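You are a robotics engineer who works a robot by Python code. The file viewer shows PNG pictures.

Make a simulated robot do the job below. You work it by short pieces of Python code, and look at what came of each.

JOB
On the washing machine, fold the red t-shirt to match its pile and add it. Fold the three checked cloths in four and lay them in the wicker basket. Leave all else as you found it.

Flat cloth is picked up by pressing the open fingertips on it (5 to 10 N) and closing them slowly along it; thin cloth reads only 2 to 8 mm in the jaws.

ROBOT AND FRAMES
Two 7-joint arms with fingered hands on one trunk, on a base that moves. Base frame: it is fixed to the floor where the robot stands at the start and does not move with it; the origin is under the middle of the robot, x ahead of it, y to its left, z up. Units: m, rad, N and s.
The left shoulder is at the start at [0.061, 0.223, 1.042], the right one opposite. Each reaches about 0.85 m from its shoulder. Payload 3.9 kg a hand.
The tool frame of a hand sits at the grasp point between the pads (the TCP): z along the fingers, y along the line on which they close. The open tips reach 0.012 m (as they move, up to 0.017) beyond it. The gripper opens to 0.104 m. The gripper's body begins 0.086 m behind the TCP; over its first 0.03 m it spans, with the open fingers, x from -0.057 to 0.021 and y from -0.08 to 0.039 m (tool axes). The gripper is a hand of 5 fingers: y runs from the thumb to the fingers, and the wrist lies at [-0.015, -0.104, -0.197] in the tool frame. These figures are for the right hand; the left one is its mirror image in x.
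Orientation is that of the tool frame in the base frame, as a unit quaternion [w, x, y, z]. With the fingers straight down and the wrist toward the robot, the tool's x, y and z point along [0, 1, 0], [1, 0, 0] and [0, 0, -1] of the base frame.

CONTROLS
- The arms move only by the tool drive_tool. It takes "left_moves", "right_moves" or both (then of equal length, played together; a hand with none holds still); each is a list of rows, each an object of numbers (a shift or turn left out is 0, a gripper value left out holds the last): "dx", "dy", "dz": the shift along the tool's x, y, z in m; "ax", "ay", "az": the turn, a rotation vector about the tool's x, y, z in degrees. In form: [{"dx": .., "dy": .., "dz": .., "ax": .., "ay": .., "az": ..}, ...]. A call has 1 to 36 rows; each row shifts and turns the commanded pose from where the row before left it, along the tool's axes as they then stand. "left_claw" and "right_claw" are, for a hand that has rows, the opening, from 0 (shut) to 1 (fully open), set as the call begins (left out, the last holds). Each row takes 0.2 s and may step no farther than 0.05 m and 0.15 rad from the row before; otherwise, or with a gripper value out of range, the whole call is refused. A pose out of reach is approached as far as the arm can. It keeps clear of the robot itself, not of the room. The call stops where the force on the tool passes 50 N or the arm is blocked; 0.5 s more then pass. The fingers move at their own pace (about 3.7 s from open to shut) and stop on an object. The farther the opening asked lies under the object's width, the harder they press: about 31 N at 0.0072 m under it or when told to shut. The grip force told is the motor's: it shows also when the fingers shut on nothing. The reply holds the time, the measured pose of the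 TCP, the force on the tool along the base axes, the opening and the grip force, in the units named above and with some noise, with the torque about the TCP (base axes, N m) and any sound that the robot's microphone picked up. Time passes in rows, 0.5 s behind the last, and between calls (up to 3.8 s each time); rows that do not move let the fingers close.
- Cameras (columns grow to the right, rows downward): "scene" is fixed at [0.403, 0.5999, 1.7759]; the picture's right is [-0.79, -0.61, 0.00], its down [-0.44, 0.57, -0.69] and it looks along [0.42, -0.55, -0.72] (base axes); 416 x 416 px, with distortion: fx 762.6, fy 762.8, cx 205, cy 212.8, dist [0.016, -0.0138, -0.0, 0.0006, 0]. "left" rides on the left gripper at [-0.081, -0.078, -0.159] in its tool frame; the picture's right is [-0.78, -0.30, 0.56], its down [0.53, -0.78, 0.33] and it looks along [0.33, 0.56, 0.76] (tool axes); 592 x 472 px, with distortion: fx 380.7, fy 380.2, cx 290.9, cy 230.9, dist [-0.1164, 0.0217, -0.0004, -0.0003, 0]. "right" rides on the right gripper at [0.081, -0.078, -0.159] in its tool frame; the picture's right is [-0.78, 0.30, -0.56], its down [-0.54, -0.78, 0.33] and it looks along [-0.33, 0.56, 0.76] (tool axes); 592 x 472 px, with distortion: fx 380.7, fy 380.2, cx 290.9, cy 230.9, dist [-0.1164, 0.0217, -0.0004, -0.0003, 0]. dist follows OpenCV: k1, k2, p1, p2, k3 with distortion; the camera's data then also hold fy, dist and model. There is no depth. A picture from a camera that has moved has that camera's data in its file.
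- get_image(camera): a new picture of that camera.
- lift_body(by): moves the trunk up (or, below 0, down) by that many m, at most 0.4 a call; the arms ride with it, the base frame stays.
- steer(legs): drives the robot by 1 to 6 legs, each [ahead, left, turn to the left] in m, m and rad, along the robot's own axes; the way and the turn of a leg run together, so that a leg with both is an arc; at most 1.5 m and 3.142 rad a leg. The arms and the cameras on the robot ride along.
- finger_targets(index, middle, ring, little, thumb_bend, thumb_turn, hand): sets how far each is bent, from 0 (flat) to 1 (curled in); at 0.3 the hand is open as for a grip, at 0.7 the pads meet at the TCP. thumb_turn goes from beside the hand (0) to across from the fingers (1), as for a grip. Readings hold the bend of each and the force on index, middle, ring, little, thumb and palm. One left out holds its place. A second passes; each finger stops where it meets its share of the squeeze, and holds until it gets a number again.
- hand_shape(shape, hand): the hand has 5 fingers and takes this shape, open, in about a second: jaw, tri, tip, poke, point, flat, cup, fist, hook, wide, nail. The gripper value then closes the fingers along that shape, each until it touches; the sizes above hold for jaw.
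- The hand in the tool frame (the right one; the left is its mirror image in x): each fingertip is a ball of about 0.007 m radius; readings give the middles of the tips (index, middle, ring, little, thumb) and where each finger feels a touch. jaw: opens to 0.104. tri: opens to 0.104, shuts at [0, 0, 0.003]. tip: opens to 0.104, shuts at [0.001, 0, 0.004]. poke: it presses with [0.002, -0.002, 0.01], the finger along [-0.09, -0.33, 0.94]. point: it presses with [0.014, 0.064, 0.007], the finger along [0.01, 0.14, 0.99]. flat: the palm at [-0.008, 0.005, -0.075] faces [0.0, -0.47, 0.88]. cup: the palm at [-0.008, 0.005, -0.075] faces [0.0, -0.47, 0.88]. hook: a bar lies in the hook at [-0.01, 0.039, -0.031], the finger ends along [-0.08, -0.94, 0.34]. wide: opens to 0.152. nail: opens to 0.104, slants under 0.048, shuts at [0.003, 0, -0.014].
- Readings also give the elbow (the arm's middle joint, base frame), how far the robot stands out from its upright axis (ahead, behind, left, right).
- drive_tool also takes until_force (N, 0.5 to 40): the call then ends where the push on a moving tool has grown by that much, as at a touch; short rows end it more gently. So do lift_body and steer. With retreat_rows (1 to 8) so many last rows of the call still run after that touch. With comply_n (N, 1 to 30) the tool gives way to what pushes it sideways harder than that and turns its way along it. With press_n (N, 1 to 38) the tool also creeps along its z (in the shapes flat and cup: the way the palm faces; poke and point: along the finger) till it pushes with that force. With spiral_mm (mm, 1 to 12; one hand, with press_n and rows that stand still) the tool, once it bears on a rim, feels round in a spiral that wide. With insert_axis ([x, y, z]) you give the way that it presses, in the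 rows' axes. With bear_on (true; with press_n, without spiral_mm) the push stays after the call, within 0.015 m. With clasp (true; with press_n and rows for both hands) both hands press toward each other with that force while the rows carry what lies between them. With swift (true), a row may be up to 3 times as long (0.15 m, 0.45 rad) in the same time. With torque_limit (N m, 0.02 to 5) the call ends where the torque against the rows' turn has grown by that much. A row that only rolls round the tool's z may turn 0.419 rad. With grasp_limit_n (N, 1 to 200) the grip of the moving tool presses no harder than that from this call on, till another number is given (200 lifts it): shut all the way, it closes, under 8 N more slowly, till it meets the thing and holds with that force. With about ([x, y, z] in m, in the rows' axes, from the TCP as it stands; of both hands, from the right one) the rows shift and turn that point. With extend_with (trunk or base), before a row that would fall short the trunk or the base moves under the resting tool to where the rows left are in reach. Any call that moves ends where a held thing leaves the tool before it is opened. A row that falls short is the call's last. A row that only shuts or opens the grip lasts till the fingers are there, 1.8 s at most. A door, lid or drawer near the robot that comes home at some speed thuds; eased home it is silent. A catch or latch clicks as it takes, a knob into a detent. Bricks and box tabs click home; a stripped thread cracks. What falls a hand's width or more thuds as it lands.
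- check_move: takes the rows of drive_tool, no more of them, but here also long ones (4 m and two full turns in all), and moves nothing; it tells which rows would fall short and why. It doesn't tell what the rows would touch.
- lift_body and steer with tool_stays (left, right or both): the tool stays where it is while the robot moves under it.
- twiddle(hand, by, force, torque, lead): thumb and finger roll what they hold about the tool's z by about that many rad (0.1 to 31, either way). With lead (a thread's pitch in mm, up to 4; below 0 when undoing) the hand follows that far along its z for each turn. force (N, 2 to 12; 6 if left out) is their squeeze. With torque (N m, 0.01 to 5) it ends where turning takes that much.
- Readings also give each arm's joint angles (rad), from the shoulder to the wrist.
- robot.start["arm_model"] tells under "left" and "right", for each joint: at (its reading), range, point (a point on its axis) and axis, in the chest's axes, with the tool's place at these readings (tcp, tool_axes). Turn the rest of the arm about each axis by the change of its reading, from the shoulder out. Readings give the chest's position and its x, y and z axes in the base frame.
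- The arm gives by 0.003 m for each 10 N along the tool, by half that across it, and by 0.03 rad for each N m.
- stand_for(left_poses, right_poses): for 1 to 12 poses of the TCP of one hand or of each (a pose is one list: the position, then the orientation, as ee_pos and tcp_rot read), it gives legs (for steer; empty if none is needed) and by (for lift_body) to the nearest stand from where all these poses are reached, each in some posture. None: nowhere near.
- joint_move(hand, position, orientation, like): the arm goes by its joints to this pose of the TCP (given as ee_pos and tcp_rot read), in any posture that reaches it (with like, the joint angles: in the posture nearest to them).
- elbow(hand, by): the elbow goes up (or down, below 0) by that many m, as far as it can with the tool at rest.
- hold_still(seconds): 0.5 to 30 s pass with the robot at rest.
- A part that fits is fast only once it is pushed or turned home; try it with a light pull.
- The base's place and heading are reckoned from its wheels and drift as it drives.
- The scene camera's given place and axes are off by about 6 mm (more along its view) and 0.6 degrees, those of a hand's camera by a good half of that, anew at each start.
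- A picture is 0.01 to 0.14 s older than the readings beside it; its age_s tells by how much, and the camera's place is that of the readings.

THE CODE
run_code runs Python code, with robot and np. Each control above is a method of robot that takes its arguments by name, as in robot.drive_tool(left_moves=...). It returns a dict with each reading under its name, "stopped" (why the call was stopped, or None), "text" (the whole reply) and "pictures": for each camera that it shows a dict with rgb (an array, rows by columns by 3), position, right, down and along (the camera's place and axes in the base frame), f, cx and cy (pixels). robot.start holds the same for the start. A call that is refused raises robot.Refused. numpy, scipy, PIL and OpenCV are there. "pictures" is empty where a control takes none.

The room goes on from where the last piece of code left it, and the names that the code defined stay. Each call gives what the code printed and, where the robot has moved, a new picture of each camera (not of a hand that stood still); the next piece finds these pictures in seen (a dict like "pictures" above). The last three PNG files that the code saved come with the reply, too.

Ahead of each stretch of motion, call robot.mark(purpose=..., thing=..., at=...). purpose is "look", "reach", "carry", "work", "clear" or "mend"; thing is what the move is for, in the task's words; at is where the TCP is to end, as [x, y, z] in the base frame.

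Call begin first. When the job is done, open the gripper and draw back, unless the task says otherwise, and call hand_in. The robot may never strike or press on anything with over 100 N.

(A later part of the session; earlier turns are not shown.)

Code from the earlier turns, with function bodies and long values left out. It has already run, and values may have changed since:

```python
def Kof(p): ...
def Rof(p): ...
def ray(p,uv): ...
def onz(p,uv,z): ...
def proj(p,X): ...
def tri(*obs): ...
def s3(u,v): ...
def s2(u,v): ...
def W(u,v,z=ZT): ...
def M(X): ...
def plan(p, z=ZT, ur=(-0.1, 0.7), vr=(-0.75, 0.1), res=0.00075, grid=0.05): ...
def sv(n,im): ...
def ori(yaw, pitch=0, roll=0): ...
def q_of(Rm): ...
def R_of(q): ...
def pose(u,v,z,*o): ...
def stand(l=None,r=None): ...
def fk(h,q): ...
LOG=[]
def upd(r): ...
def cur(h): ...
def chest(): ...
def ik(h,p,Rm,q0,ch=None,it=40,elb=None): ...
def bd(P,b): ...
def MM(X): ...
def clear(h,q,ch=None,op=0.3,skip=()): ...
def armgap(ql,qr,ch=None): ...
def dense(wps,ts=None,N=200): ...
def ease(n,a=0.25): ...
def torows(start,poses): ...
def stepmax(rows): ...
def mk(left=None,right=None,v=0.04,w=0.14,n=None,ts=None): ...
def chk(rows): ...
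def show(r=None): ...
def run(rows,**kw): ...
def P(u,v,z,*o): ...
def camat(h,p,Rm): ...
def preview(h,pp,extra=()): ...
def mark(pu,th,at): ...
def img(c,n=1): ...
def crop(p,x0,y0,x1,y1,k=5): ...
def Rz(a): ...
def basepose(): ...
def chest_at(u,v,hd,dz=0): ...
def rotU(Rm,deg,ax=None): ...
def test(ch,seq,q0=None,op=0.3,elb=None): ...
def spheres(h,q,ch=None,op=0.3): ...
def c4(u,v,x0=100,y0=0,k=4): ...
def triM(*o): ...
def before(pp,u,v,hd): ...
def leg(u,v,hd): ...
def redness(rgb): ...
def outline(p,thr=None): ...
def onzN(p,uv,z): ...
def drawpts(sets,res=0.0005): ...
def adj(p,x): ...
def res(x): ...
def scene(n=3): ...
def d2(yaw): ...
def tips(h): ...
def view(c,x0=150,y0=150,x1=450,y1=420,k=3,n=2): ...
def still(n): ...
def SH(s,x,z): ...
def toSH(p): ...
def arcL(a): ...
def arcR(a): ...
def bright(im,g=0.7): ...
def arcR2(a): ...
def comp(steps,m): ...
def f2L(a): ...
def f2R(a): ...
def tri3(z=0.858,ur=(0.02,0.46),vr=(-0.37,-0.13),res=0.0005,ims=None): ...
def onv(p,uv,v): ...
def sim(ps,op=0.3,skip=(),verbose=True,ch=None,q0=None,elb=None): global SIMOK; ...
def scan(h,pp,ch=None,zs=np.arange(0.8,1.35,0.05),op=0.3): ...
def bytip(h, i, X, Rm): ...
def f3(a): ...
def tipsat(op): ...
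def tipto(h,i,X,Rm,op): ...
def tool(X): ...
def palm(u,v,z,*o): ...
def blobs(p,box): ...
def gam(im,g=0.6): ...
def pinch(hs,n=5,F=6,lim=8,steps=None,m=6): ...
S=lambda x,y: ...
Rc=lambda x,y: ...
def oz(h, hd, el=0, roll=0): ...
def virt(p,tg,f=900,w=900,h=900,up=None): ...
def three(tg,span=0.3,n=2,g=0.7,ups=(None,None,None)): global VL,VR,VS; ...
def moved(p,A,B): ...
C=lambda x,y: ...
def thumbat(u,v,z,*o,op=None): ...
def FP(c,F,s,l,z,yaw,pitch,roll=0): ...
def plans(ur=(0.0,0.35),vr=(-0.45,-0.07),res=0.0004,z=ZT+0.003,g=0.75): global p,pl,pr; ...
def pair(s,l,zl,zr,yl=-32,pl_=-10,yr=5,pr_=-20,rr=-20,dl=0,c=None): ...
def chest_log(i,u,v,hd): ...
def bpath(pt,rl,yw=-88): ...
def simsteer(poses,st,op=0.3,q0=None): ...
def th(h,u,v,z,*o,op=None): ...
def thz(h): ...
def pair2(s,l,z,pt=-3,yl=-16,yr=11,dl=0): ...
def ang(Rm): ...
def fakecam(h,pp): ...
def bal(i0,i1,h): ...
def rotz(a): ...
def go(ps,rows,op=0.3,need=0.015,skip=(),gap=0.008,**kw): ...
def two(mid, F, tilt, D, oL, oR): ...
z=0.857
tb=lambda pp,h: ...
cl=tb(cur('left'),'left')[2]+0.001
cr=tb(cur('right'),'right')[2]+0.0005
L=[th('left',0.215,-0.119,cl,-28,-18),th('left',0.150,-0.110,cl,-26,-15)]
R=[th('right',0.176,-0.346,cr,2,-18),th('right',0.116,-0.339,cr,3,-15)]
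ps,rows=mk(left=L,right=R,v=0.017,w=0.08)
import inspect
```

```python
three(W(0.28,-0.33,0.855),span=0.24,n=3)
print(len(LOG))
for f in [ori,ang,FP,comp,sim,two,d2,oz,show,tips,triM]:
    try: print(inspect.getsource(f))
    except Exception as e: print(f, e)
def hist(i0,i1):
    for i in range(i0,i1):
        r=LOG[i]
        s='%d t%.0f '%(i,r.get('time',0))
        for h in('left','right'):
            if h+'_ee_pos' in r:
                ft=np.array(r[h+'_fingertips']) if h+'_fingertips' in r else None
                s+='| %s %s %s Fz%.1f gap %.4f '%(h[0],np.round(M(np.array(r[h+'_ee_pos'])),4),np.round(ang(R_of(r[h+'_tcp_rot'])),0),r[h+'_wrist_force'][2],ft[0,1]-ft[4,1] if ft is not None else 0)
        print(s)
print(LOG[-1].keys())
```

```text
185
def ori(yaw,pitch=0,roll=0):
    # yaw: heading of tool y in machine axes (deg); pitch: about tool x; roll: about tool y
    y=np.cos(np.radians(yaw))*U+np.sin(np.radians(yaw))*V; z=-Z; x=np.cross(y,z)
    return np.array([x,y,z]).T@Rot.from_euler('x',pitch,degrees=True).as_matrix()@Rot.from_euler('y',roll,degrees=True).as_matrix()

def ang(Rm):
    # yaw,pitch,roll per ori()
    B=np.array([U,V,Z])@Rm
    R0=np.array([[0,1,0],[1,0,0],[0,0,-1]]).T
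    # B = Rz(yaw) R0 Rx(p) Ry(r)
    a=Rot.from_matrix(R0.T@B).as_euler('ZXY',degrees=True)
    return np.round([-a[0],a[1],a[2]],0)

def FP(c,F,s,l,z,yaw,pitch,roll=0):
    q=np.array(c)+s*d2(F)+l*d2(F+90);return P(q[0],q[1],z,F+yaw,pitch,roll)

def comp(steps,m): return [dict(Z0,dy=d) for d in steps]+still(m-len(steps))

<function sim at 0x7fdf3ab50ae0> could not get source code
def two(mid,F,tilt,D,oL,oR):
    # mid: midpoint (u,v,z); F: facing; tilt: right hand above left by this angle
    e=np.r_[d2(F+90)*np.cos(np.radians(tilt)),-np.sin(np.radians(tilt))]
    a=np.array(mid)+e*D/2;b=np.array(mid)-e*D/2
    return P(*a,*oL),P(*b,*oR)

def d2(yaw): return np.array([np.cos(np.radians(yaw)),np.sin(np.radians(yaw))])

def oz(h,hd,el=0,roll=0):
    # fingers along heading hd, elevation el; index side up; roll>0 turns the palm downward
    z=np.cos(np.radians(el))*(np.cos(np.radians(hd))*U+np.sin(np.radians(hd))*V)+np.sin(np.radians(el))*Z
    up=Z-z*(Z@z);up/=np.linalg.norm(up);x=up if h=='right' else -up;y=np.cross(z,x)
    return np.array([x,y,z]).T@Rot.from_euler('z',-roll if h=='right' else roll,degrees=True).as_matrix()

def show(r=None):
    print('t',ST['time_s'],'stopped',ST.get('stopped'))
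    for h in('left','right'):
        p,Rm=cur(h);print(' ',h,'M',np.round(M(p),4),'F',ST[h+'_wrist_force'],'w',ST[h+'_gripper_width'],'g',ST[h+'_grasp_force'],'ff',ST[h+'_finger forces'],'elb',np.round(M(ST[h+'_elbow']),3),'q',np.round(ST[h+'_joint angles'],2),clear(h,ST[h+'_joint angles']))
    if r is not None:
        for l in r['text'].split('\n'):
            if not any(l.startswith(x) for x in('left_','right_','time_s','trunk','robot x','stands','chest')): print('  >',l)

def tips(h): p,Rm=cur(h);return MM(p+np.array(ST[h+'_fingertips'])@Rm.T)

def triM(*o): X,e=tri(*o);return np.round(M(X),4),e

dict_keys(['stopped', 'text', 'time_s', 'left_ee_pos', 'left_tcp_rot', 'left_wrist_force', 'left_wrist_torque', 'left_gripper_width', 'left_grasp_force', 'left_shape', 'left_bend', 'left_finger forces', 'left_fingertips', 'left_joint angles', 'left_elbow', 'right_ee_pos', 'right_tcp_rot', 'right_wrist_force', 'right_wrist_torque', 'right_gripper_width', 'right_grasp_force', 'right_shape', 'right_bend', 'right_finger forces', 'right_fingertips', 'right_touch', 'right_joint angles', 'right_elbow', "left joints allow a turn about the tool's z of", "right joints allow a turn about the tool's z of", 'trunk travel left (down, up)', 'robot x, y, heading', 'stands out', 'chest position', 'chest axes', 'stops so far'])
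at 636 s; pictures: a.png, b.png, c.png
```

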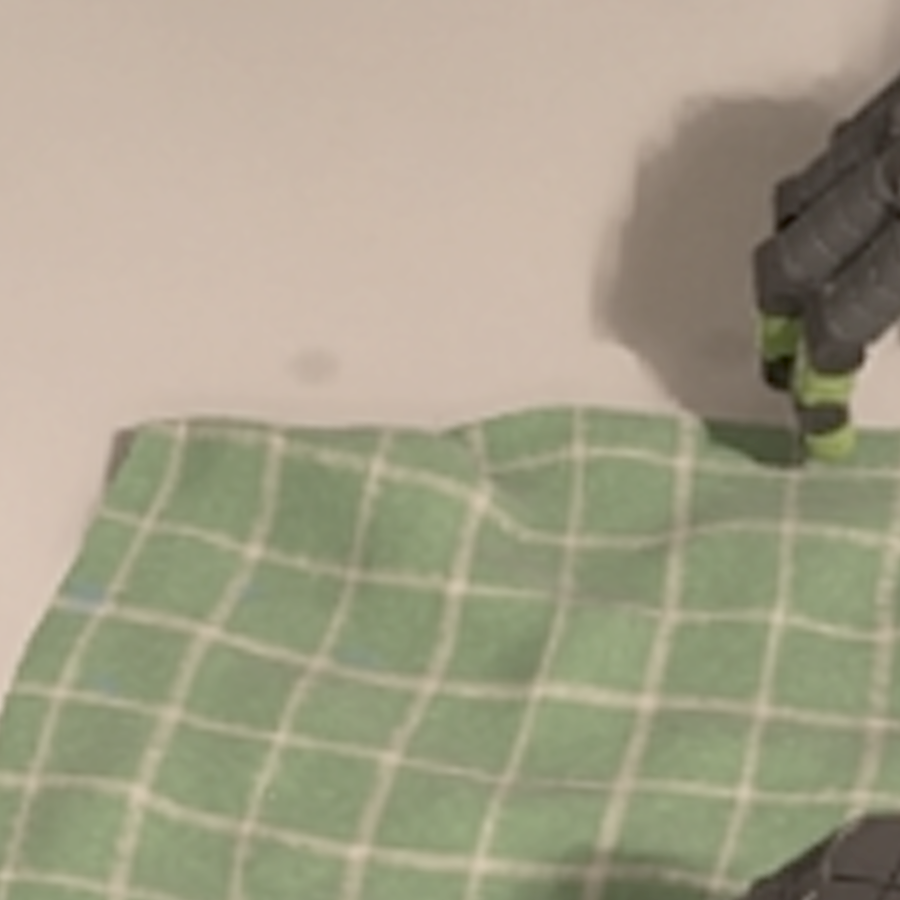

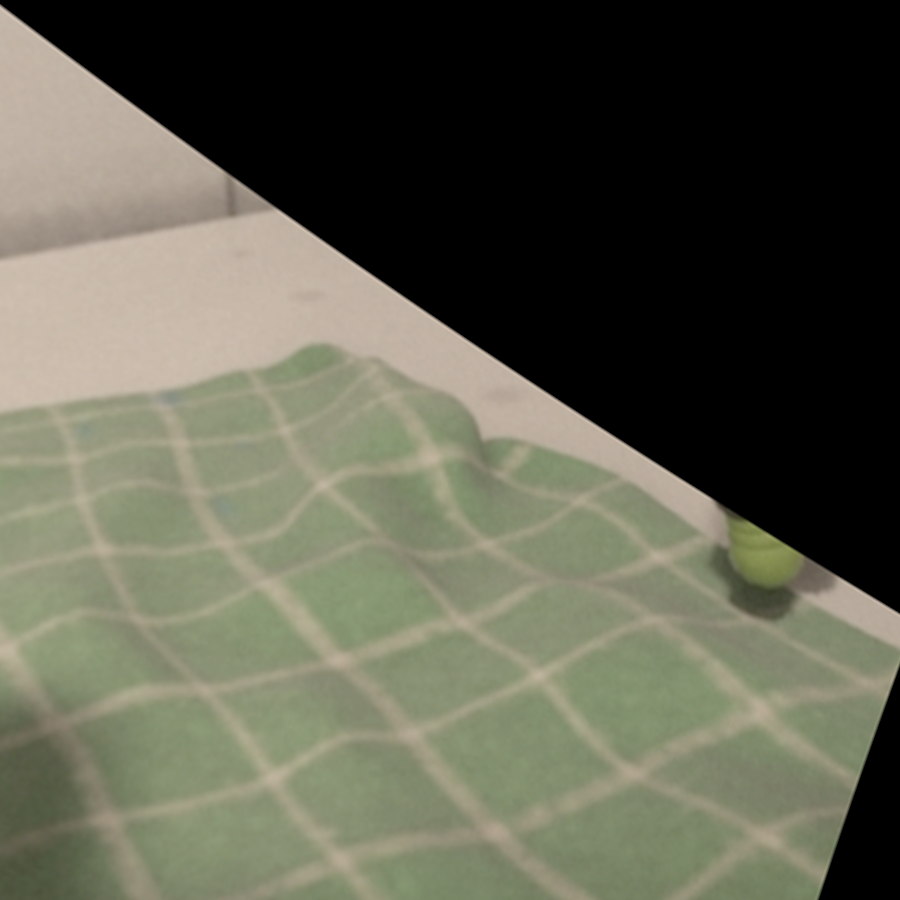

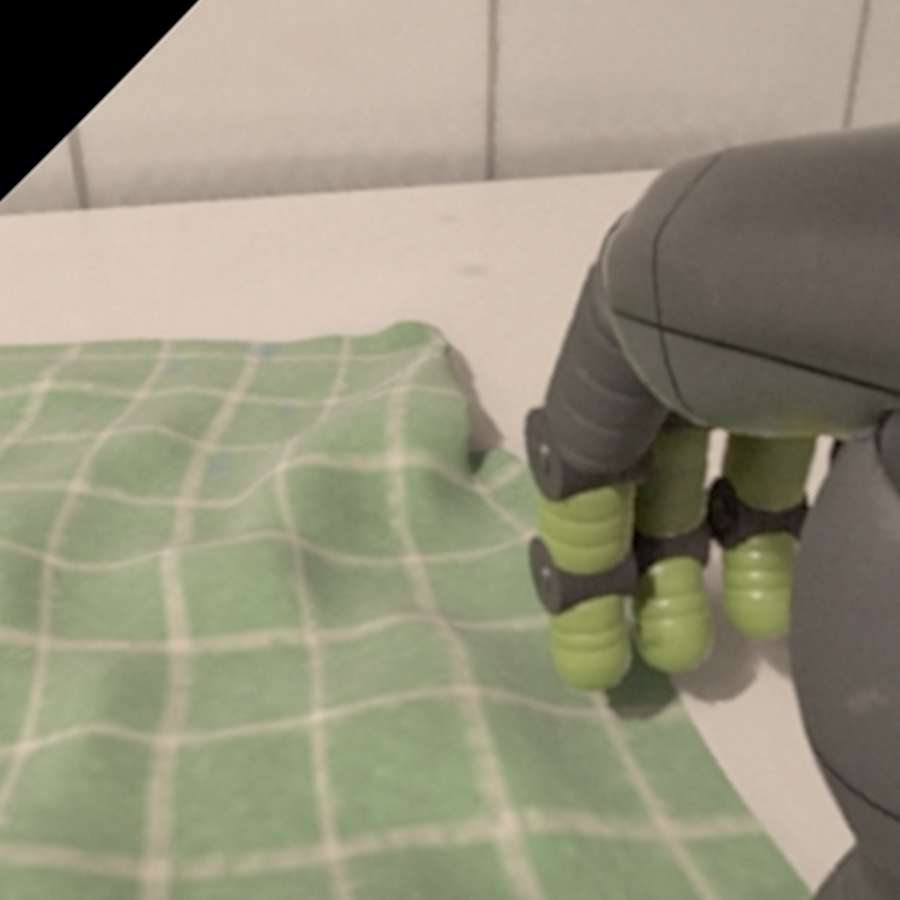

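```python
def hist(i0,i1):
    for i in range(i0,i1):
        r=LOG[i]
        s='%d t%.0f '%(i,r.get('time_s',0))
        for h in('left','right'):
            if h+'_ee_pos' in r:
                ft=np.array(r[h+'_fingertips'])
                s+='| %s %s %s Fz%.1f gap %.4f '%(h[0],np.round(M(np.array(r[h+'_ee_pos'])),3),np.round(ang(R_of(r[h+'_tcp_rot'])),0),r[h+'_wrist_force'][2],ft[0,1]-ft[4,1])
        print(s)
hist(60,185)
```

```text
65 
125 t429 | l [ 0.237 -0.136  0.863] [-20.  -1.  -0.] Fz7.1 gap 0.0135 | r [ 0.21  -0.34   0.869] [ 3.  0. -0.] Fz-1.1 gap 0.0649 
126 t430 | l [ 0.237 -0.136  0.863] [-20.  -1.  -0.] Fz7.0 gap 0.0135 | r [ 0.218 -0.333  0.867] [ 2.  0. -0.] Fz-0.9 gap 0.0649 
127 t431 | l [ 0.237 -0.136  0.863] [-20.  -1.  -0.] Fz6.3 gap 0.0135 | r [ 0.219 -0.333  0.862] [ 2.  0. -0.] Fz5.6 gap 0.0649 
128 t436 | l [ 0.237 -0.136  0.863] [-20.  -1.  -0.] Fz6.7 gap 0.0135 | r [ 0.218 -0.333  0.862] [2. 0. 0.] Fz6.1 gap 0.0139 
129 t439 | l [ 0.24  -0.128  0.995] [-22.  -5.  -0.] Fz-0.2 gap 0.0107 | r [ 0.218 -0.339  0.995] [ 5. -5.  0.] Fz-1.0 gap 0.0100 
130 t445 | l [ 0.078 -0.127  0.875] [-32. -25.   0.] Fz0.1 gap 0.0107 | r [ 0.056 -0.337  0.875] [  2. -25.  -0.] Fz-0.9 gap 0.0100 
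131 t447 | l [-0.014 -0.134  0.945] [-41.  -4.  -5.] Fz-0.2 gap 0.0107 | r [-0.057 -0.34   0.944] [  0. -12.  -0.] Fz-1.0 gap 0.0100 
132 t454 | l [ 0.222 -0.128  0.874] [-27.   2.   0.] Fz0.1 gap 0.0107 | r [ 0.179 -0.334  0.875] [-3.  2.  0.] Fz-0.6 gap 0.0111 
133 t456 | l [ 0.226 -0.129  0.897] [-28.   1.  -0.] Fz-0.1 gap 0.0463 | r [ 0.183 -0.336  0.896] [-3.  0.  0.] Fz-1.2 gap 0.0413 
134 t458 | l [ 0.155 -0.166  0.94 ] [-88.  -4.   0.] Fz-0.1 gap 0.0632 | r [-0.001 -0.399  0.925] [-10. -33.   0.] Fz-0.6 gap 0.0413 
135 t462 | l [ 0.149 -0.212  0.87 ] [-105.   -1.    0.] Fz0.0 gap 0.0632 | r [-0.001 -0.4    0.924] [-10. -33.   0.] Fz-0.9 gap 0.0413 
136 t464 | l [ 0.148 -0.212  0.863] [-105.   -1.    0.] Fz6.5 gap 0.0632 | r [-0.001 -0.399  0.925] [-10. -33.   0.] Fz-0.9 gap 0.0413 
137 t467 | l [ 0.148 -0.212  0.863] [-105.   -1.    0.] Fz5.6 gap 0.0132 | r [-0.001 -0.399  0.924] [-10. -33.   0.] Fz-0.8 gap 0.0413 
138 t469 | l [ 0.15  -0.212  0.922] [-105.   -1.   -0.] Fz-0.5 gap 0.0120 | r [-0.001 -0.4    0.924] [-10. -33.   0.] Fz-0.9 gap 0.0413 
139 t471 | l [ 0.15  -0.212  0.921] [-105.   -1.   -0.] Fz0.0 gap 0.0120 | r [ 0.018 -0.295  0.904] [  8. -27.   0.] Fz-0.9 gap 0.0587 
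140 t473 | l [ 0.158 -0.214  0.872] [-106.   -0.    0.] Fz0.1 gap 0.0120 | r [ 0.018 -0.295  0.903] [  8. -27.   0.] Fz-0.9 gap 0.0587 
141 t476 | l [ 0.157 -0.213  0.871] [-106.   -0.    0.] Fz-0.1 gap 0.0569 | r [ 0.018 -0.295  0.903] [  8. -27.   0.] Fz-0.8 gap 0.0587 
142 t477 | l [ 0.157 -0.214  0.862] [-106.   -0.    0.] Fz8.9 gap 0.0581 | r [ 0.018 -0.294  0.903] [  8. -27.   0.] Fz-0.8 gap 0.0587 
143 t481 | l [ 0.157 -0.214  0.863] [-106.   -1.    0.] Fz8.6 gap 0.0144 | r [ 0.017 -0.294  0.904] [  8. -27.   0.] Fz-0.9 gap 0.0587 
144 t483 | l [ 0.158 -0.214  0.91 ] [-106.   -0.   -1.] Fz-0.6 gap 0.0146 | r [ 0.018 -0.295  0.903] [  8. -27.   0.] Fz-1.0 gap 0.0587 
145 t485 | l [ 0.157 -0.214  1.   ] [-104.   -2.    0.] Fz-0.2 gap 0.0146 | r [ 0.   -0.35  0.93] [  6. -30.  -0.] Fz-0.8 gap 0.0587 
146 t488 | l [ 0.175 -0.244  1.015] [-100.   -6.   30.] Fz-0.2 gap 0.0146 | r [-0.   -0.35  0.93] [  6. -30.  -0.] Fz-0.8 gap 0.0587 
147 t493 | l [ 0.19  -0.416  0.874] [-90. -13.   8.] Fz0.1 gap 0.0157 | r [-0.   -0.35  0.93] [  6. -30.  -0.] Fz-0.8 gap 0.0587 
148 t498 | l [ 0.271 -0.259  1.094] [-55. -10.   3.] Fz-0.3 gap 0.0140 | r [ 0.106 -0.29   1.   ] [-76.   0.  78.] Fz-0.1 gap 0.0507 
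149 t500 | l [ 0.271 -0.259  1.094] [-55. -10.   3.] Fz0.0 gap 0.0140 | r [ 0.198 -0.265  1.025] [-84.  -0.  78.] Fz-0.2 gap 0.0507 
150 t503 | l [ 0.271 -0.259  1.094] [-55. -10.   3.] Fz-0.1 gap 0.0140 | r [ 0.201 -0.265  1.024] [-84.  -0.  78.] Fz-0.1 gap 0.0135 
151 t506 | l [ 0.245 -0.175  1.105] [-50. -10.   3.] Fz0.2 gap 0.0140 | r [ 0.19  -0.26   1.114] [-67. -40.  57.] Fz-0.5 gap 0.0064 
152 t517 | l [ 0.185 -0.085  1.06 ] [ -7.  -0. -48.] Fz-0.4 gap 0.0545 | r [ 0.171 -0.289  1.225] [-10. -45.   0.] Fz-1.0 gap 0.0064 
153 t524 | l [ 0.185 -0.085  1.06 ] [ -7.  -0. -48.] Fz-0.4 gap 0.0545 | r [ 0.2   -0.281  1.22 ] [-86. -12.  38.] Fz-0.9 gap 0.0066 
154 t528 | l [ 0.185 -0.085  1.06 ] [ -7.  -0. -48.] Fz-0.4 gap 0.0545 | r [ 0.189 -0.32   1.216] [-20. -38. -28.] Fz-0.8 gap 0.0057 
155 t533 | l [ 0.13  -0.202  1.042] [ 24.   0. -57.] Fz-0.6 gap 0.0609 | r [ 0.2  -0.3   1.21] [-50. -38. -28.] Fz-0.9 gap 0.0058 
156 t535 | l [ 0.163 -0.271  0.988] [ 27.  -0. -59.] Fz-0.8 gap 0.0573 | r [ 0.2  -0.3   1.21] [-50. -38. -28.] Fz-1.1 gap 0.0058 
157 t540 | l [ 0.163 -0.271  0.988] [ 27.  -0. -59.] Fz-0.3 gap 0.0107 | r [ 0.2  -0.3   1.21] [-50. -38. -28.] Fz-1.2 gap 0.0058 
158 t547 | l [-0.017 -0.132  1.054] [-38.  -2.  -8.] Fz-0.2 gap 0.0088 | r [-0.055 -0.348  1.054] [  2. -12.  -2.] Fz-1.0 gap 0.0058 
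159 t550 | l [-0.028 -0.131  1.06 ] [-39.  -2.  -8.] Fz-0.3 gap 0.0088 | r [-0.062 -0.349  1.061] [  2. -12.  -2.] Fz-0.6 gap 0.0058 
160 t556 | l [ 0.295 -0.135  0.964] [-29.  -4.  -2.] Fz-0.3 gap 0.0088 | r [ 0.257 -0.354  0.965] [ 0. -8. -0.] Fz-0.9 gap 0.0058 
161 t559 | l [ 0.171 -0.11   0.897] [-32. -20.  -2.] Fz-0.3 gap 0.0087 | r [ 0.114 -0.324  0.898] [ -4. -28.  -0.] Fz-0.5 gap 0.0058 
162 t561 | l [ 0.146 -0.097  0.875] [-30. -25.  -0.] Fz-0.2 gap 0.0087 | r [ 0.09  -0.312  0.875] [ -5. -31.   0.] Fz-0.9 gap 0.0058 
163 t564 | l [ 0.111 -0.086  0.89 ] [-34. -16.   0.] Fz-0.3 gap 0.0348 | r [ 0.052 -0.313  0.89 ] [ -5. -31.  -0.] Fz-1.0 gap 0.0350 
164 t569 | l [ 0.159 -0.206  0.871] [-97.   0.   0.] Fz0.3 gap 0.0785 | r [ 0.009 -0.326  0.915] [  5. -27.   0.] Fz-0.9 gap 0.0350 
165 t570 | l [ 0.158 -0.207  0.862] [-97.  -0.   0.] Fz7.3 gap 0.0808 | r [ 0.009 -0.325  0.915] [  5. -27.   0.] Fz-1.1 gap 0.0350 
166 t573 | l [ 0.159 -0.207  0.862] [-97.  -0.   0.] Fz8.3 gap 0.0242 | r [ 0.009 -0.326  0.915] [  5. -27.   0.] Fz-1.0 gap 0.0350 
167 t575 | l [ 0.158 -0.207  0.861] [-97.  -0.   0.] Fz8.1 gap 0.0147 | r [ 0.009 -0.326  0.915] [  5. -27.   0.] Fz-0.9 gap 0.0350 
168 t576 | l [ 0.159 -0.206  0.893] [-97.   0.  -0.] Fz0.1 gap 0.0153 | r [ 0.009 -0.326  0.915] [  5. -27.   0.] Fz-1.1 gap 0.0350 
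169 t578 | l [ 0.159 -0.211  0.999] [-97.  -3.   2.] Fz0.1 gap 0.0153 | r [ 0.009 -0.326  0.915] [  5. -27.   0.] Fz-1.0 gap 0.0350 
170 t582 | l [ 0.145 -0.295  1.151] [-95. -12.   5.] Fz0.1 gap 0.0153 | r [-0.005 -0.39   0.925] [-10. -33.  -0.] Fz-1.0 gap 0.0350 
171 t590 | l [ 0.146 -0.295  1.15 ] [-95. -12.   5.] Fz0.0 gap 0.0142 | r [-0.004 -0.392  0.925] [-10. -33.  -0.] Fz-1.1 gap 0.0350 
172 t593 | l [ 0.228 -0.445  1.232] [-90. -10.   8.] Fz-0.3 gap 0.0142 | r [-0.004 -0.392  0.925] [-10. -33.  -0.] Fz-0.9 gap 0.0350 
173 t599 | l [ 0.236 -0.655  1.154] [-90. -14.   6.] Fz-0.2 gap 0.0142 | r [-0.004 -0.392  0.925] [-10. -33.  -0.] Fz-1.2 gap 0.0350 
174 t600 | l [ 0.238 -0.651  1.138] [-90. -16.   6.] Fz0.0 gap 0.0142 | r [-0.004 -0.393  0.925] [-10. -33.  -0.] Fz-0.7 gap 0.0350 
175 t602 | l [ 0.238 -0.651  1.139] [-90. -16.   6.] Fz0.0 gap 0.0297 | r [-0.004 -0.392  0.925] [-10. -33.  -0.] Fz-1.1 gap 0.0350 
176 t609 | l [ 0.226 -0.521  1.245] [-88. -10.   8.] Fz0.0 gap 0.0297 | r [-0.004 -0.392  0.925] [-10. -33.  -0.] Fz-1.0 gap 0.0350 
177 t611 | l [ 0.225 -0.43   1.222] [-86. -13.   6.] Fz-0.1 gap 0.0297 | r [-0.004 -0.392  0.925] [-10. -33.  -0.] Fz-0.9 gap 0.0350 
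178 t613 | l [ 0.24  -0.29   1.091] [-75. -22.   0.] Fz-0.2 gap 0.0593 | r [-0.005 -0.392  0.925] [-10. -33.  -0.] Fz-1.1 gap 0.0350 
179 t621 | l [ 0.243 -0.285  1.09 ] [-74. -22.   0.] Fz-0.2 gap 0.0593 | r [-0.    -0.389  0.925] [ -9. -33.   0.] Fz-0.7 gap 0.0350 
180 t625 | l [ 0.415 -0.008  0.935] [-45. -28.  -0.] Fz-0.4 gap 0.0593 | r [ 0.305 -0.149  0.914] [ 10. -38.   0.] Fz-0.9 gap 0.0578 
181 t627 | l [ 0.459 -0.049  0.885] [-47. -33.  -0.] Fz-0.2 gap 0.0593 | r [ 0.382 -0.121  0.888] [  6. -40.  -1.] Fz-0.7 gap 0.0578 
182 t628 | l [ 0.458 -0.048  0.877] [-48. -33.   0.] Fz2.6 gap 0.0585 | r [ 0.382 -0.12   0.879] [  6. -40.   0.] Fz1.4 gap 0.0574 
183 t634 | l [ 0.293 -0.141  0.874] [-30. -22.   0.] Fz6.6 gap 0.0593 | r [ 0.254 -0.346  0.873] [  1. -22.   0.] Fz5.5 gap 0.0593 
184 t636 | l [ 0.175 -0.123  0.87 ] [-26. -15.  -0.] Fz5.9 gap 0.0587 | r [ 0.144 -0.339  0.87 ] [  3. -15.   0.] Fz4.4 gap 0.0600
at 636 s; pictures: none, as the robot has not moved
```

```python
hist(112,126)
for i,j in((122,124),(126,127)):
    try:
        bal(i,j,'left');bal(i,j,'right')
    except Exception as e: print(e)
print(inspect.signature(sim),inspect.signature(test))
```

```text
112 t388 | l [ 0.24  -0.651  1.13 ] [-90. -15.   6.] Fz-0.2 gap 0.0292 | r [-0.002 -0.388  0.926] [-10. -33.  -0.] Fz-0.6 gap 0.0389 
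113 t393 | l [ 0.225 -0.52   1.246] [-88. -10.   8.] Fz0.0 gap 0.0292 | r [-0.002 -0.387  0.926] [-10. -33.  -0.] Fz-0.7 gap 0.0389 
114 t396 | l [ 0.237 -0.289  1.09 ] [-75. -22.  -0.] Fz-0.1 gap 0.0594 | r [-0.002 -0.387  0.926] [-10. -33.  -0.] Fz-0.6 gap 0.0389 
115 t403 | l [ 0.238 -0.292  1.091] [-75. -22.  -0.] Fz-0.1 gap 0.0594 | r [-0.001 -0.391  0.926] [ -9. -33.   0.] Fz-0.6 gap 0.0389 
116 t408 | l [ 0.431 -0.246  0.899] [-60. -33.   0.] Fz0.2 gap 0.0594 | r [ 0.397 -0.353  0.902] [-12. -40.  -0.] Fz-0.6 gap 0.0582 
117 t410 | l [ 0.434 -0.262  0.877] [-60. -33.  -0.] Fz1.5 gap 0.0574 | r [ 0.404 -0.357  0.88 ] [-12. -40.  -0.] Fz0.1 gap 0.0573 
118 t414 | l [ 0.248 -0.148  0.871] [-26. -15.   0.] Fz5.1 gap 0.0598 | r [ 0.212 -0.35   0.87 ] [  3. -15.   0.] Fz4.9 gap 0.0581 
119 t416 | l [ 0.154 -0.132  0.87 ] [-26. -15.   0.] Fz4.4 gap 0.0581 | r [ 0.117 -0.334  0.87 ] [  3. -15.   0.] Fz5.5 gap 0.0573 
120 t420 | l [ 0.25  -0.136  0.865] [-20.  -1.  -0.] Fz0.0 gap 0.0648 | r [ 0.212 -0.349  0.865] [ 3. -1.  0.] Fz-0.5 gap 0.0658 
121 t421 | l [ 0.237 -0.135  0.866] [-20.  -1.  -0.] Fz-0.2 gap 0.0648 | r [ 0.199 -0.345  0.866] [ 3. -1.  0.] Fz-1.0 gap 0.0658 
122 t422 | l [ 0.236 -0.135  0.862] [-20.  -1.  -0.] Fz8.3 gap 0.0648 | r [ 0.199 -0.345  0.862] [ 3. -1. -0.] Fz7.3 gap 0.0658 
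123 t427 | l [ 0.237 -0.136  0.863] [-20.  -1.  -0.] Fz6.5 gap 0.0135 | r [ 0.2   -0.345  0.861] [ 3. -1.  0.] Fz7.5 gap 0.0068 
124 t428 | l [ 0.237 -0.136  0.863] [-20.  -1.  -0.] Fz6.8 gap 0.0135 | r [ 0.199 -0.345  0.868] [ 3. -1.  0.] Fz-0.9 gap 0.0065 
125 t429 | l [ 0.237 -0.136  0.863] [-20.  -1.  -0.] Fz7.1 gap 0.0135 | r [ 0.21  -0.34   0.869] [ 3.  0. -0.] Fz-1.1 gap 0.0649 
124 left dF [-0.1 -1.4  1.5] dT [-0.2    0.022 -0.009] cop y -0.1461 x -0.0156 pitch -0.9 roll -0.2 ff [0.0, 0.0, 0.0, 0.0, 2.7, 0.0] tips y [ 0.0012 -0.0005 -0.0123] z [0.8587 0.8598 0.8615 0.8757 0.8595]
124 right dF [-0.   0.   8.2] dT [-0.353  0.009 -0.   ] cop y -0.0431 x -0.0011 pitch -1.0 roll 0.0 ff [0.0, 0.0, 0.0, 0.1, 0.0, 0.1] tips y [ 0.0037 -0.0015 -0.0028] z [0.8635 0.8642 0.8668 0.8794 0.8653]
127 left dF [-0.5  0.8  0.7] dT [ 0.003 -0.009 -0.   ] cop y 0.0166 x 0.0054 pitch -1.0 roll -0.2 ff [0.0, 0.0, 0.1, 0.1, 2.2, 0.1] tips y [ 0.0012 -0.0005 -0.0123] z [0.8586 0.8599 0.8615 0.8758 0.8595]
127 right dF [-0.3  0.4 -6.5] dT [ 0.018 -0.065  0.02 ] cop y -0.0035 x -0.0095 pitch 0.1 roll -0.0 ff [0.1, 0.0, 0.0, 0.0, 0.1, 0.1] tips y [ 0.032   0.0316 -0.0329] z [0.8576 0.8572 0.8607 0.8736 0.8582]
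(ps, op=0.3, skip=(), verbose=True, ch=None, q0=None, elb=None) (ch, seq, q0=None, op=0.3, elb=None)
at 636 s; pictures: none, as the robot has not moved
```

```python
mark('reach','green checked cloth',W(0.271,-0.127,0.864))
ps,rows=mk(left=[P(0.181,-0.123,0.885,-25,-13),P(0.23,-0.125,0.895,-20,-5),P(0.269,-0.127,0.879,-17,-0.5)],
           right=[P(0.15,-0.339,0.885,3,-13),P(0.20,-0.337,0.895,3,-5),P(0.242,-0.335,0.883,3,0.2)],v=0.025,ts=[0,1,2.3,3.5])
print(len(rows['left']))
r=go(ps,rows,op=0.42)
if r: plans(ur=(0.08,0.44),vr=(-0.42,-0.06),res=0.0003)
```

```text
8
 sim left n 8 err 0.0001 lim 0.26 (0.038, 'sink', 'elbow', 0) q [ 1.5   0.35 -1.26  1.58  0.72 -1.64  1.28] elbow [0.181 0.214 1.01 ]
 sim right n 8 err 0.0001 lim 0.42 (0.052, 'shelf2', 'elbow', 0) q [ 1.97  0.48 -2.03  1.19  1.86 -0.71  0.1 ] elbow [-0.158 -0.373  1.14 ]
 gap (0.024, 'cam', 'cam', 7)
 check: ['every row is in reach']
t 638.5 stopped None
  left M [ 0.2694 -0.1251  0.8762] F [0.5, -0.5, 0.3] w 0.0422 g 0.1 ff [0.0, 0.0, 0.0, 0.0, 0.1, 0.0] elb [0.182 0.216 1.009] q [ 1.49  0.36 -1.26  1.6   0.72 -1.65  1.28] (0.056, 'sink', 'elbow')
  right M [ 0.2424 -0.3332  0.8802] F [0.9, 0.6, -1.1] w 0.0439 g 0.0 ff [0.0, 0.0, 0.0, 0.0, 0.0, 0.0] elb [-0.16  -0.374  1.142] q [ 1.98  0.49 -2.05  1.23  1.83 -0.69  0.13] (0.075, 'machine', 'thumbbase')
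  > left joints allow a turn about the tool's z of: [2.443, -1.745]
  > right joints allow a turn about the tool's z of: [1.92, -0.873]
  > stops so far: 1
at 639 s; pictures: scene, right, left, a.png, b.png, c.png
```

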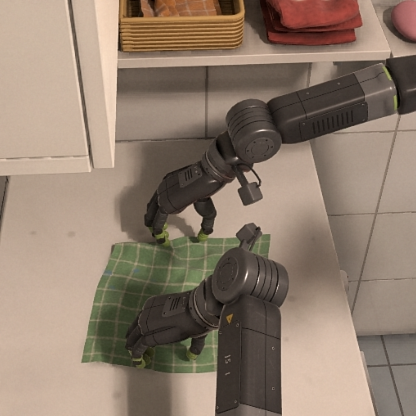

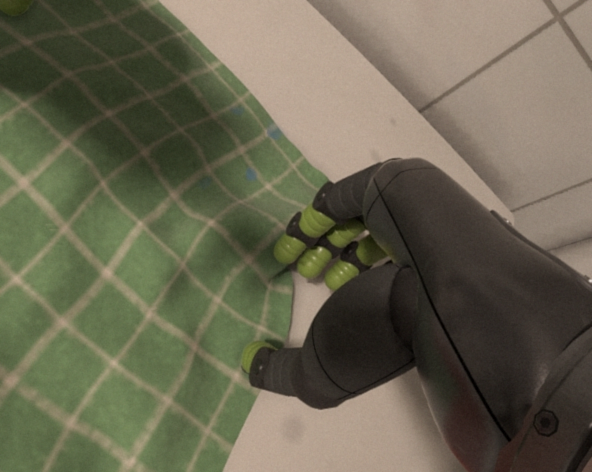

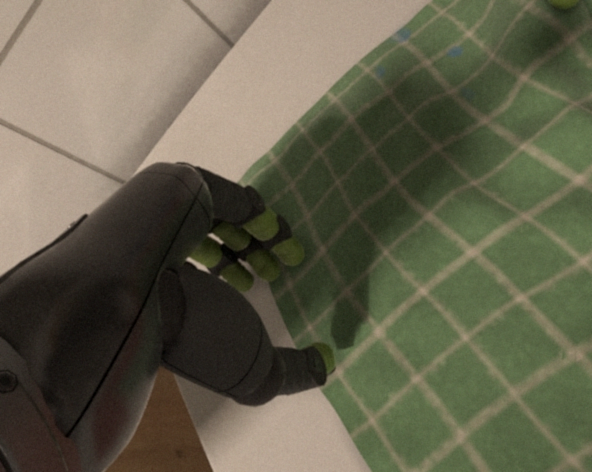

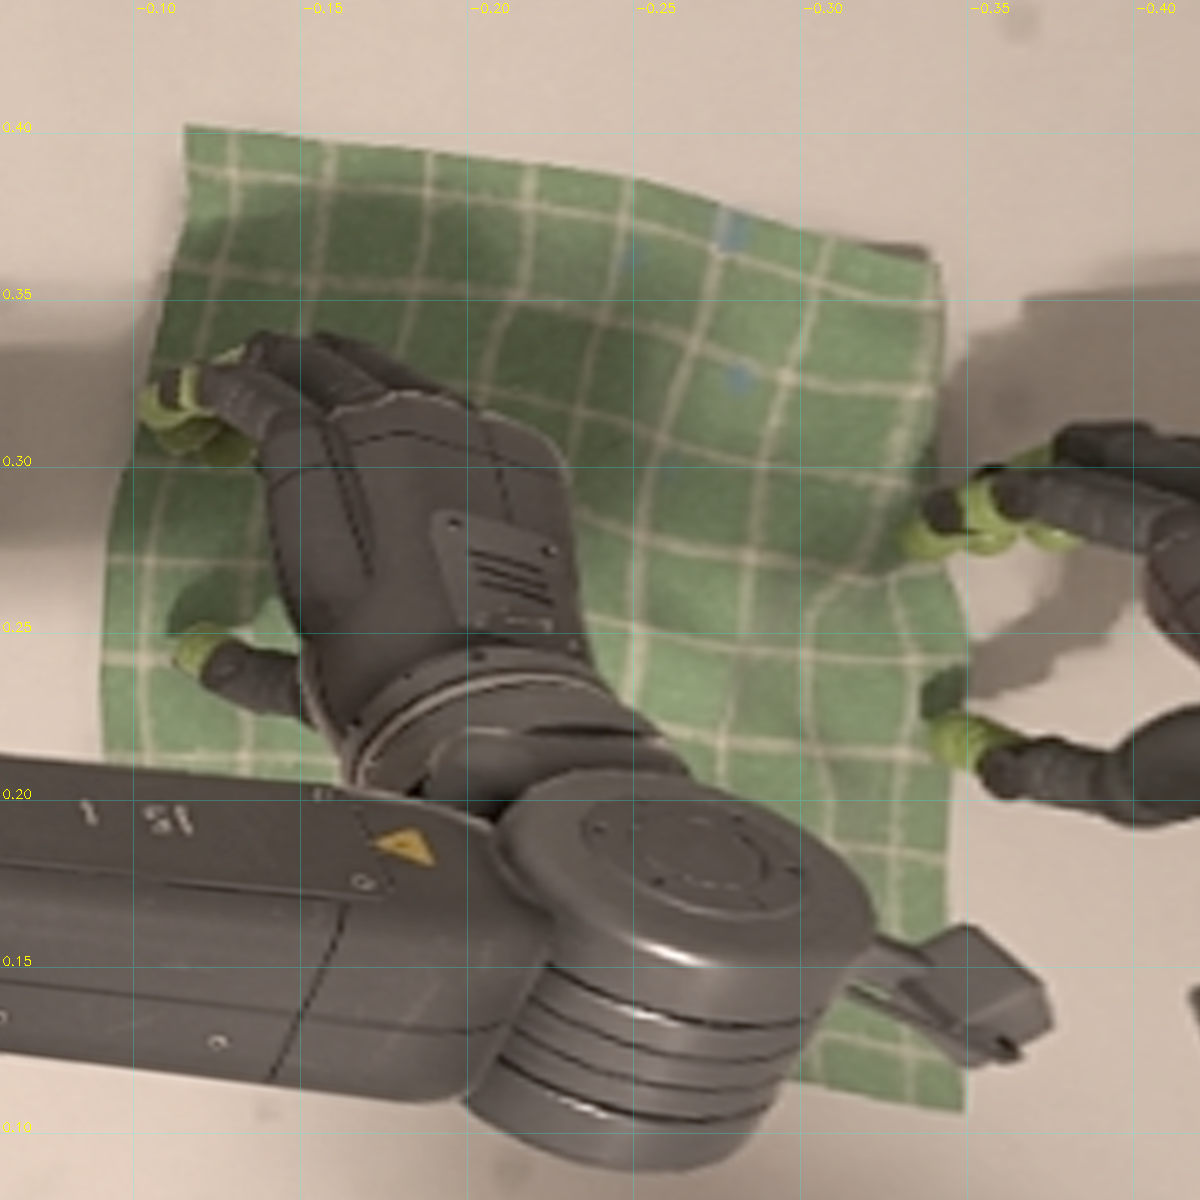

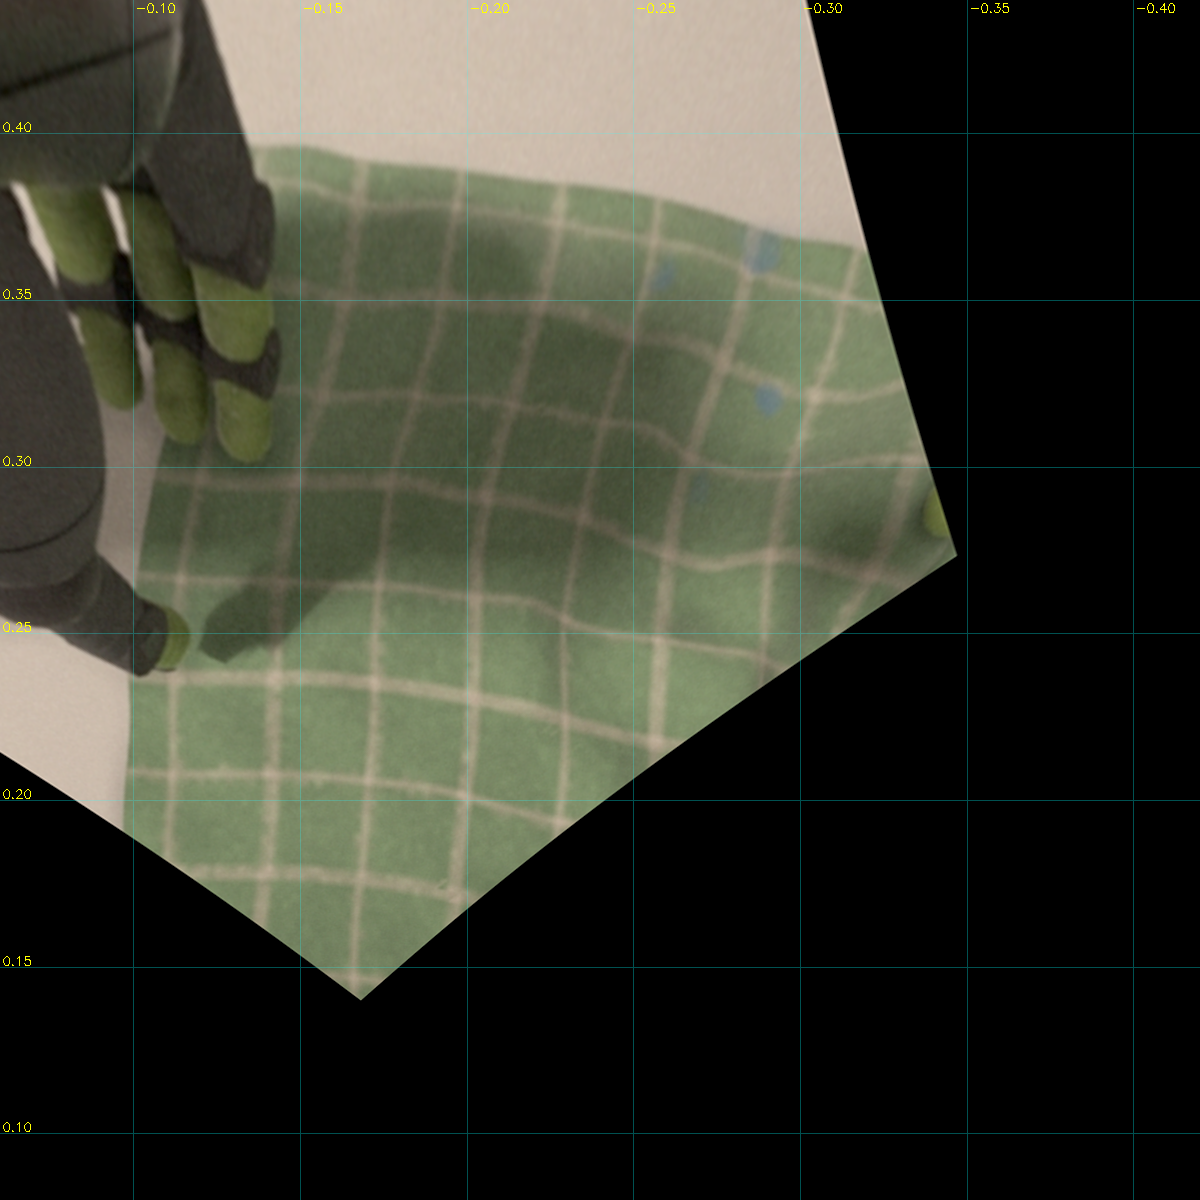

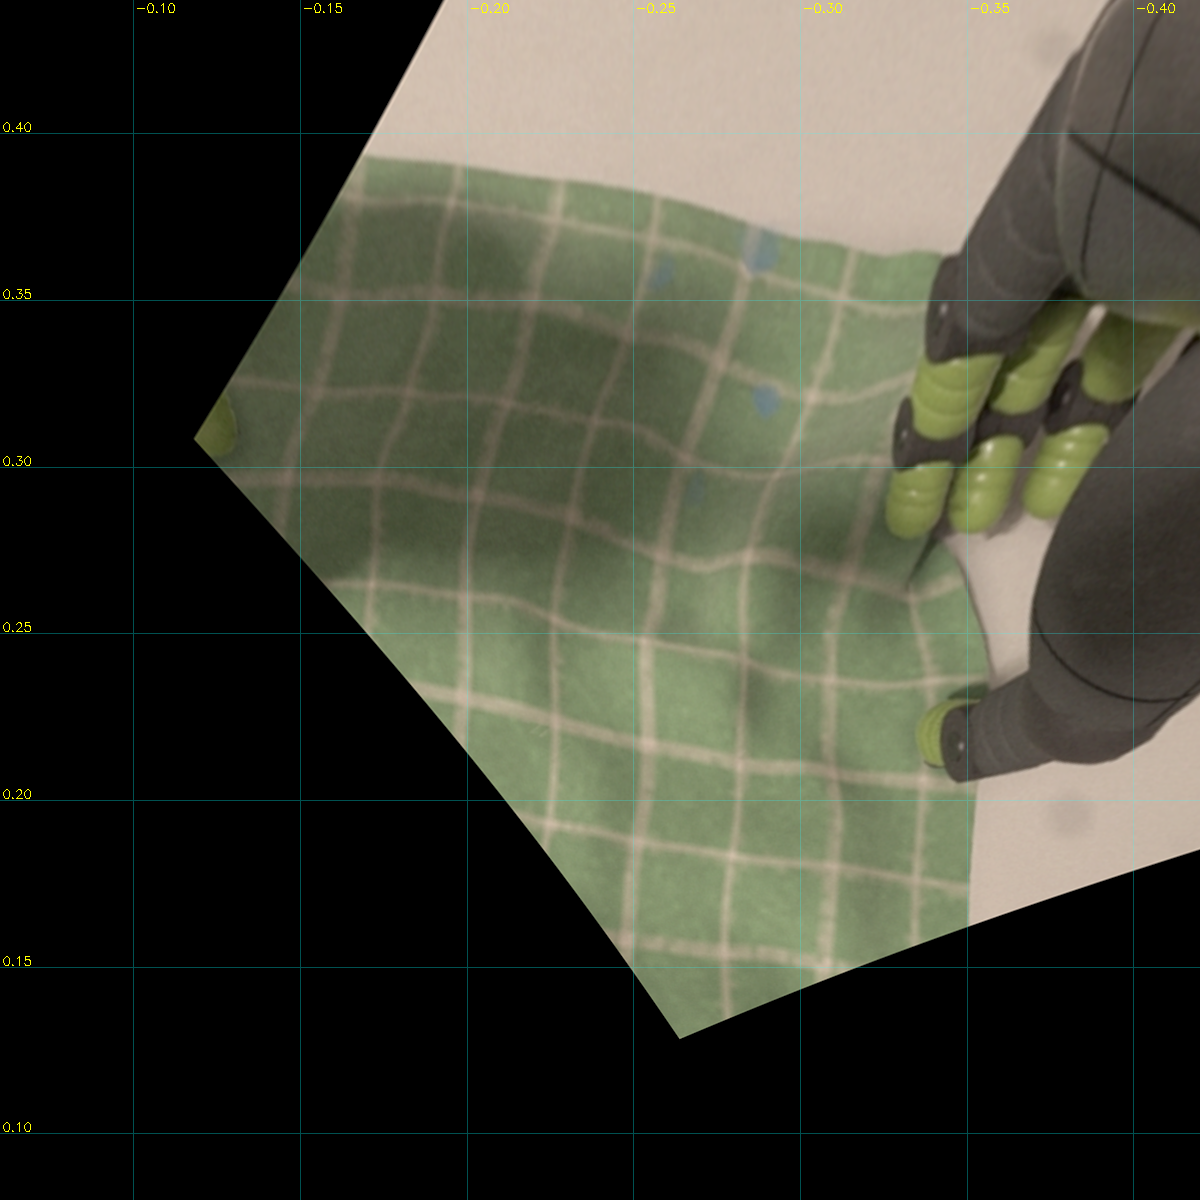

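```python
ps,rows=mk(left=[P(0.2665,-0.126,0.8665,-17,-0.5)],right=[P(0.2355,-0.331,0.872,3,0.2),P(0.235,-0.3305,0.8665,3,0.2)],v=0.008,n=3)
r=go(ps,rows,op=0.45,left_claw=0.45,right_claw=0.45)
if r:
    i0=len(LOG)-1
    r=run({h:still(3) for h in('left','right')},press_n=7,grasp_limit_n=12);show(r)
    bal(i0,len(LOG)-1,'left');bal(i0,len(LOG)-1,'right')
    print(np.round(tips('left'),4),np.round(tips('right'),4))
    plans(ur=(0.16,0.40),vr=(-0.40,-0.08),res=0.0003)
```

```text
sim left n 3 err 0.0000 lim 0.37 (0.05, 'sink', 'elbow', 2) q [ 1.47  0.36 -1.27  1.6   0.7  -1.63  1.29] elbow [0.182 0.216 1.002]
 sim right n 3 err 0.0001 lim 0.50 (0.061, 'machine', 'thumbbase', 2) q [ 1.97  0.5  -2.06  1.25  1.81 -0.67  0.16] elbow [-0.161 -0.377  1.137]
 gap (0.021, 'cam', 'cam', 2)
 check: ['every row is in reach']
t 639.5 stopped None
  left M [ 0.2667 -0.1258  0.8659] F [0.3, -0.4, 0.3] w 0.0445 g 0.0 ff [0.0, 0.0, 0.0, 0.0, 0.0, 0.0] elb [0.181 0.218 1.002] q [ 1.47  0.36 -1.26  1.61  0.7  -1.64  1.29] (0.05, 'sink', 'elbow')
  right M [ 0.2343 -0.3306  0.866 ] F [1.4, 0.7, -0.4] w 0.0462 g 0.1 ff [0.0, 0.0, 0.0, 0.1, 0.0, 0.0] elb [-0.163 -0.377  1.139] q [ 1.97  0.5  -2.06  1.26  1.8  -0.67  0.17] (0.063, 'machine', 'thumbbase')
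  > left joints allow a turn about the tool's z of: [2.443, -1.745]
  > right joints allow a turn about the tool's z of: [2.094, -0.873]
  > stops so far: 1
t 640.7 stopped None
  left M [ 0.2667 -0.1261  0.862 ] F [0.4, -0.5, 5.5] w 0.0469 g 0.0 ff [0.0, 0.0, 0.0, 0.0, 0.0, 0.0] elb [0.181 0.218 0.999] q [ 1.46  0.36 -1.26  1.6   0.69 -1.62  1.29] (0.048, 'sink', 'elbow')
  right M [ 0.2351 -0.3308  0.8619] F [-0.1, 0.8, 6.8] w 0.0469 g 0.0 ff [0.0, 0.0, 0.0, 0.0, 0.0, 0.1] elb [-0.162 -0.377  1.135] q [ 1.96  0.5  -2.06  1.26  1.8  -0.66  0.16] (0.058, 'machine', 'thumbbase')
  > left joints allow a turn about the tool's z of: [2.443, -1.745]
  > right joints allow a turn about the tool's z of: [2.094, -0.873]
  > stops so far: 1
187 left dF [-0.1  0.1 -5.2] dT [0.018 0.008 0.   ] cop y -0.0037 x 0.0019 pitch -0.5 roll -0.2 ff [0.0, 0.0, 0.0, 0.0, 0.0, 0.0] tips y [ 0.03    0.0306 -0.0317] z [0.8578 0.8588 0.8628 0.8741 0.86  ]
187 right dF [ 1.1 -1.  -7.2] dT [-0.008 -0.021  0.02 ] cop y 0.0026 x -0.0046 pitch 0.1 roll -0.0 ff [0.0, 0.0, 0.0, 0.0, 0.0, 0.1] tips y [ 0.0297  0.0295 -0.0319] z [0.8581 0.8593 0.8618 0.8742 0.8594]
[[ 0.2936 -0.1407  0.8578]
 [ 0.2991 -0.1248  0.8588]
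 [ 0.3042 -0.1082  0.8628]
 [ 0.3109 -0.0947  0.8741]
 [ 0.2366 -0.1162  0.86  ]] [[ 0.2644 -0.3232  0.8581]
 [ 0.2651 -0.3403  0.8593]
 [ 0.2676 -0.3573  0.8618]
 [ 0.2705 -0.373   0.8742]
 [ 0.2032 -0.3324  0.8594]]
at 641 s; pictures: scene, right, left, a.png, b.png, c.png
```

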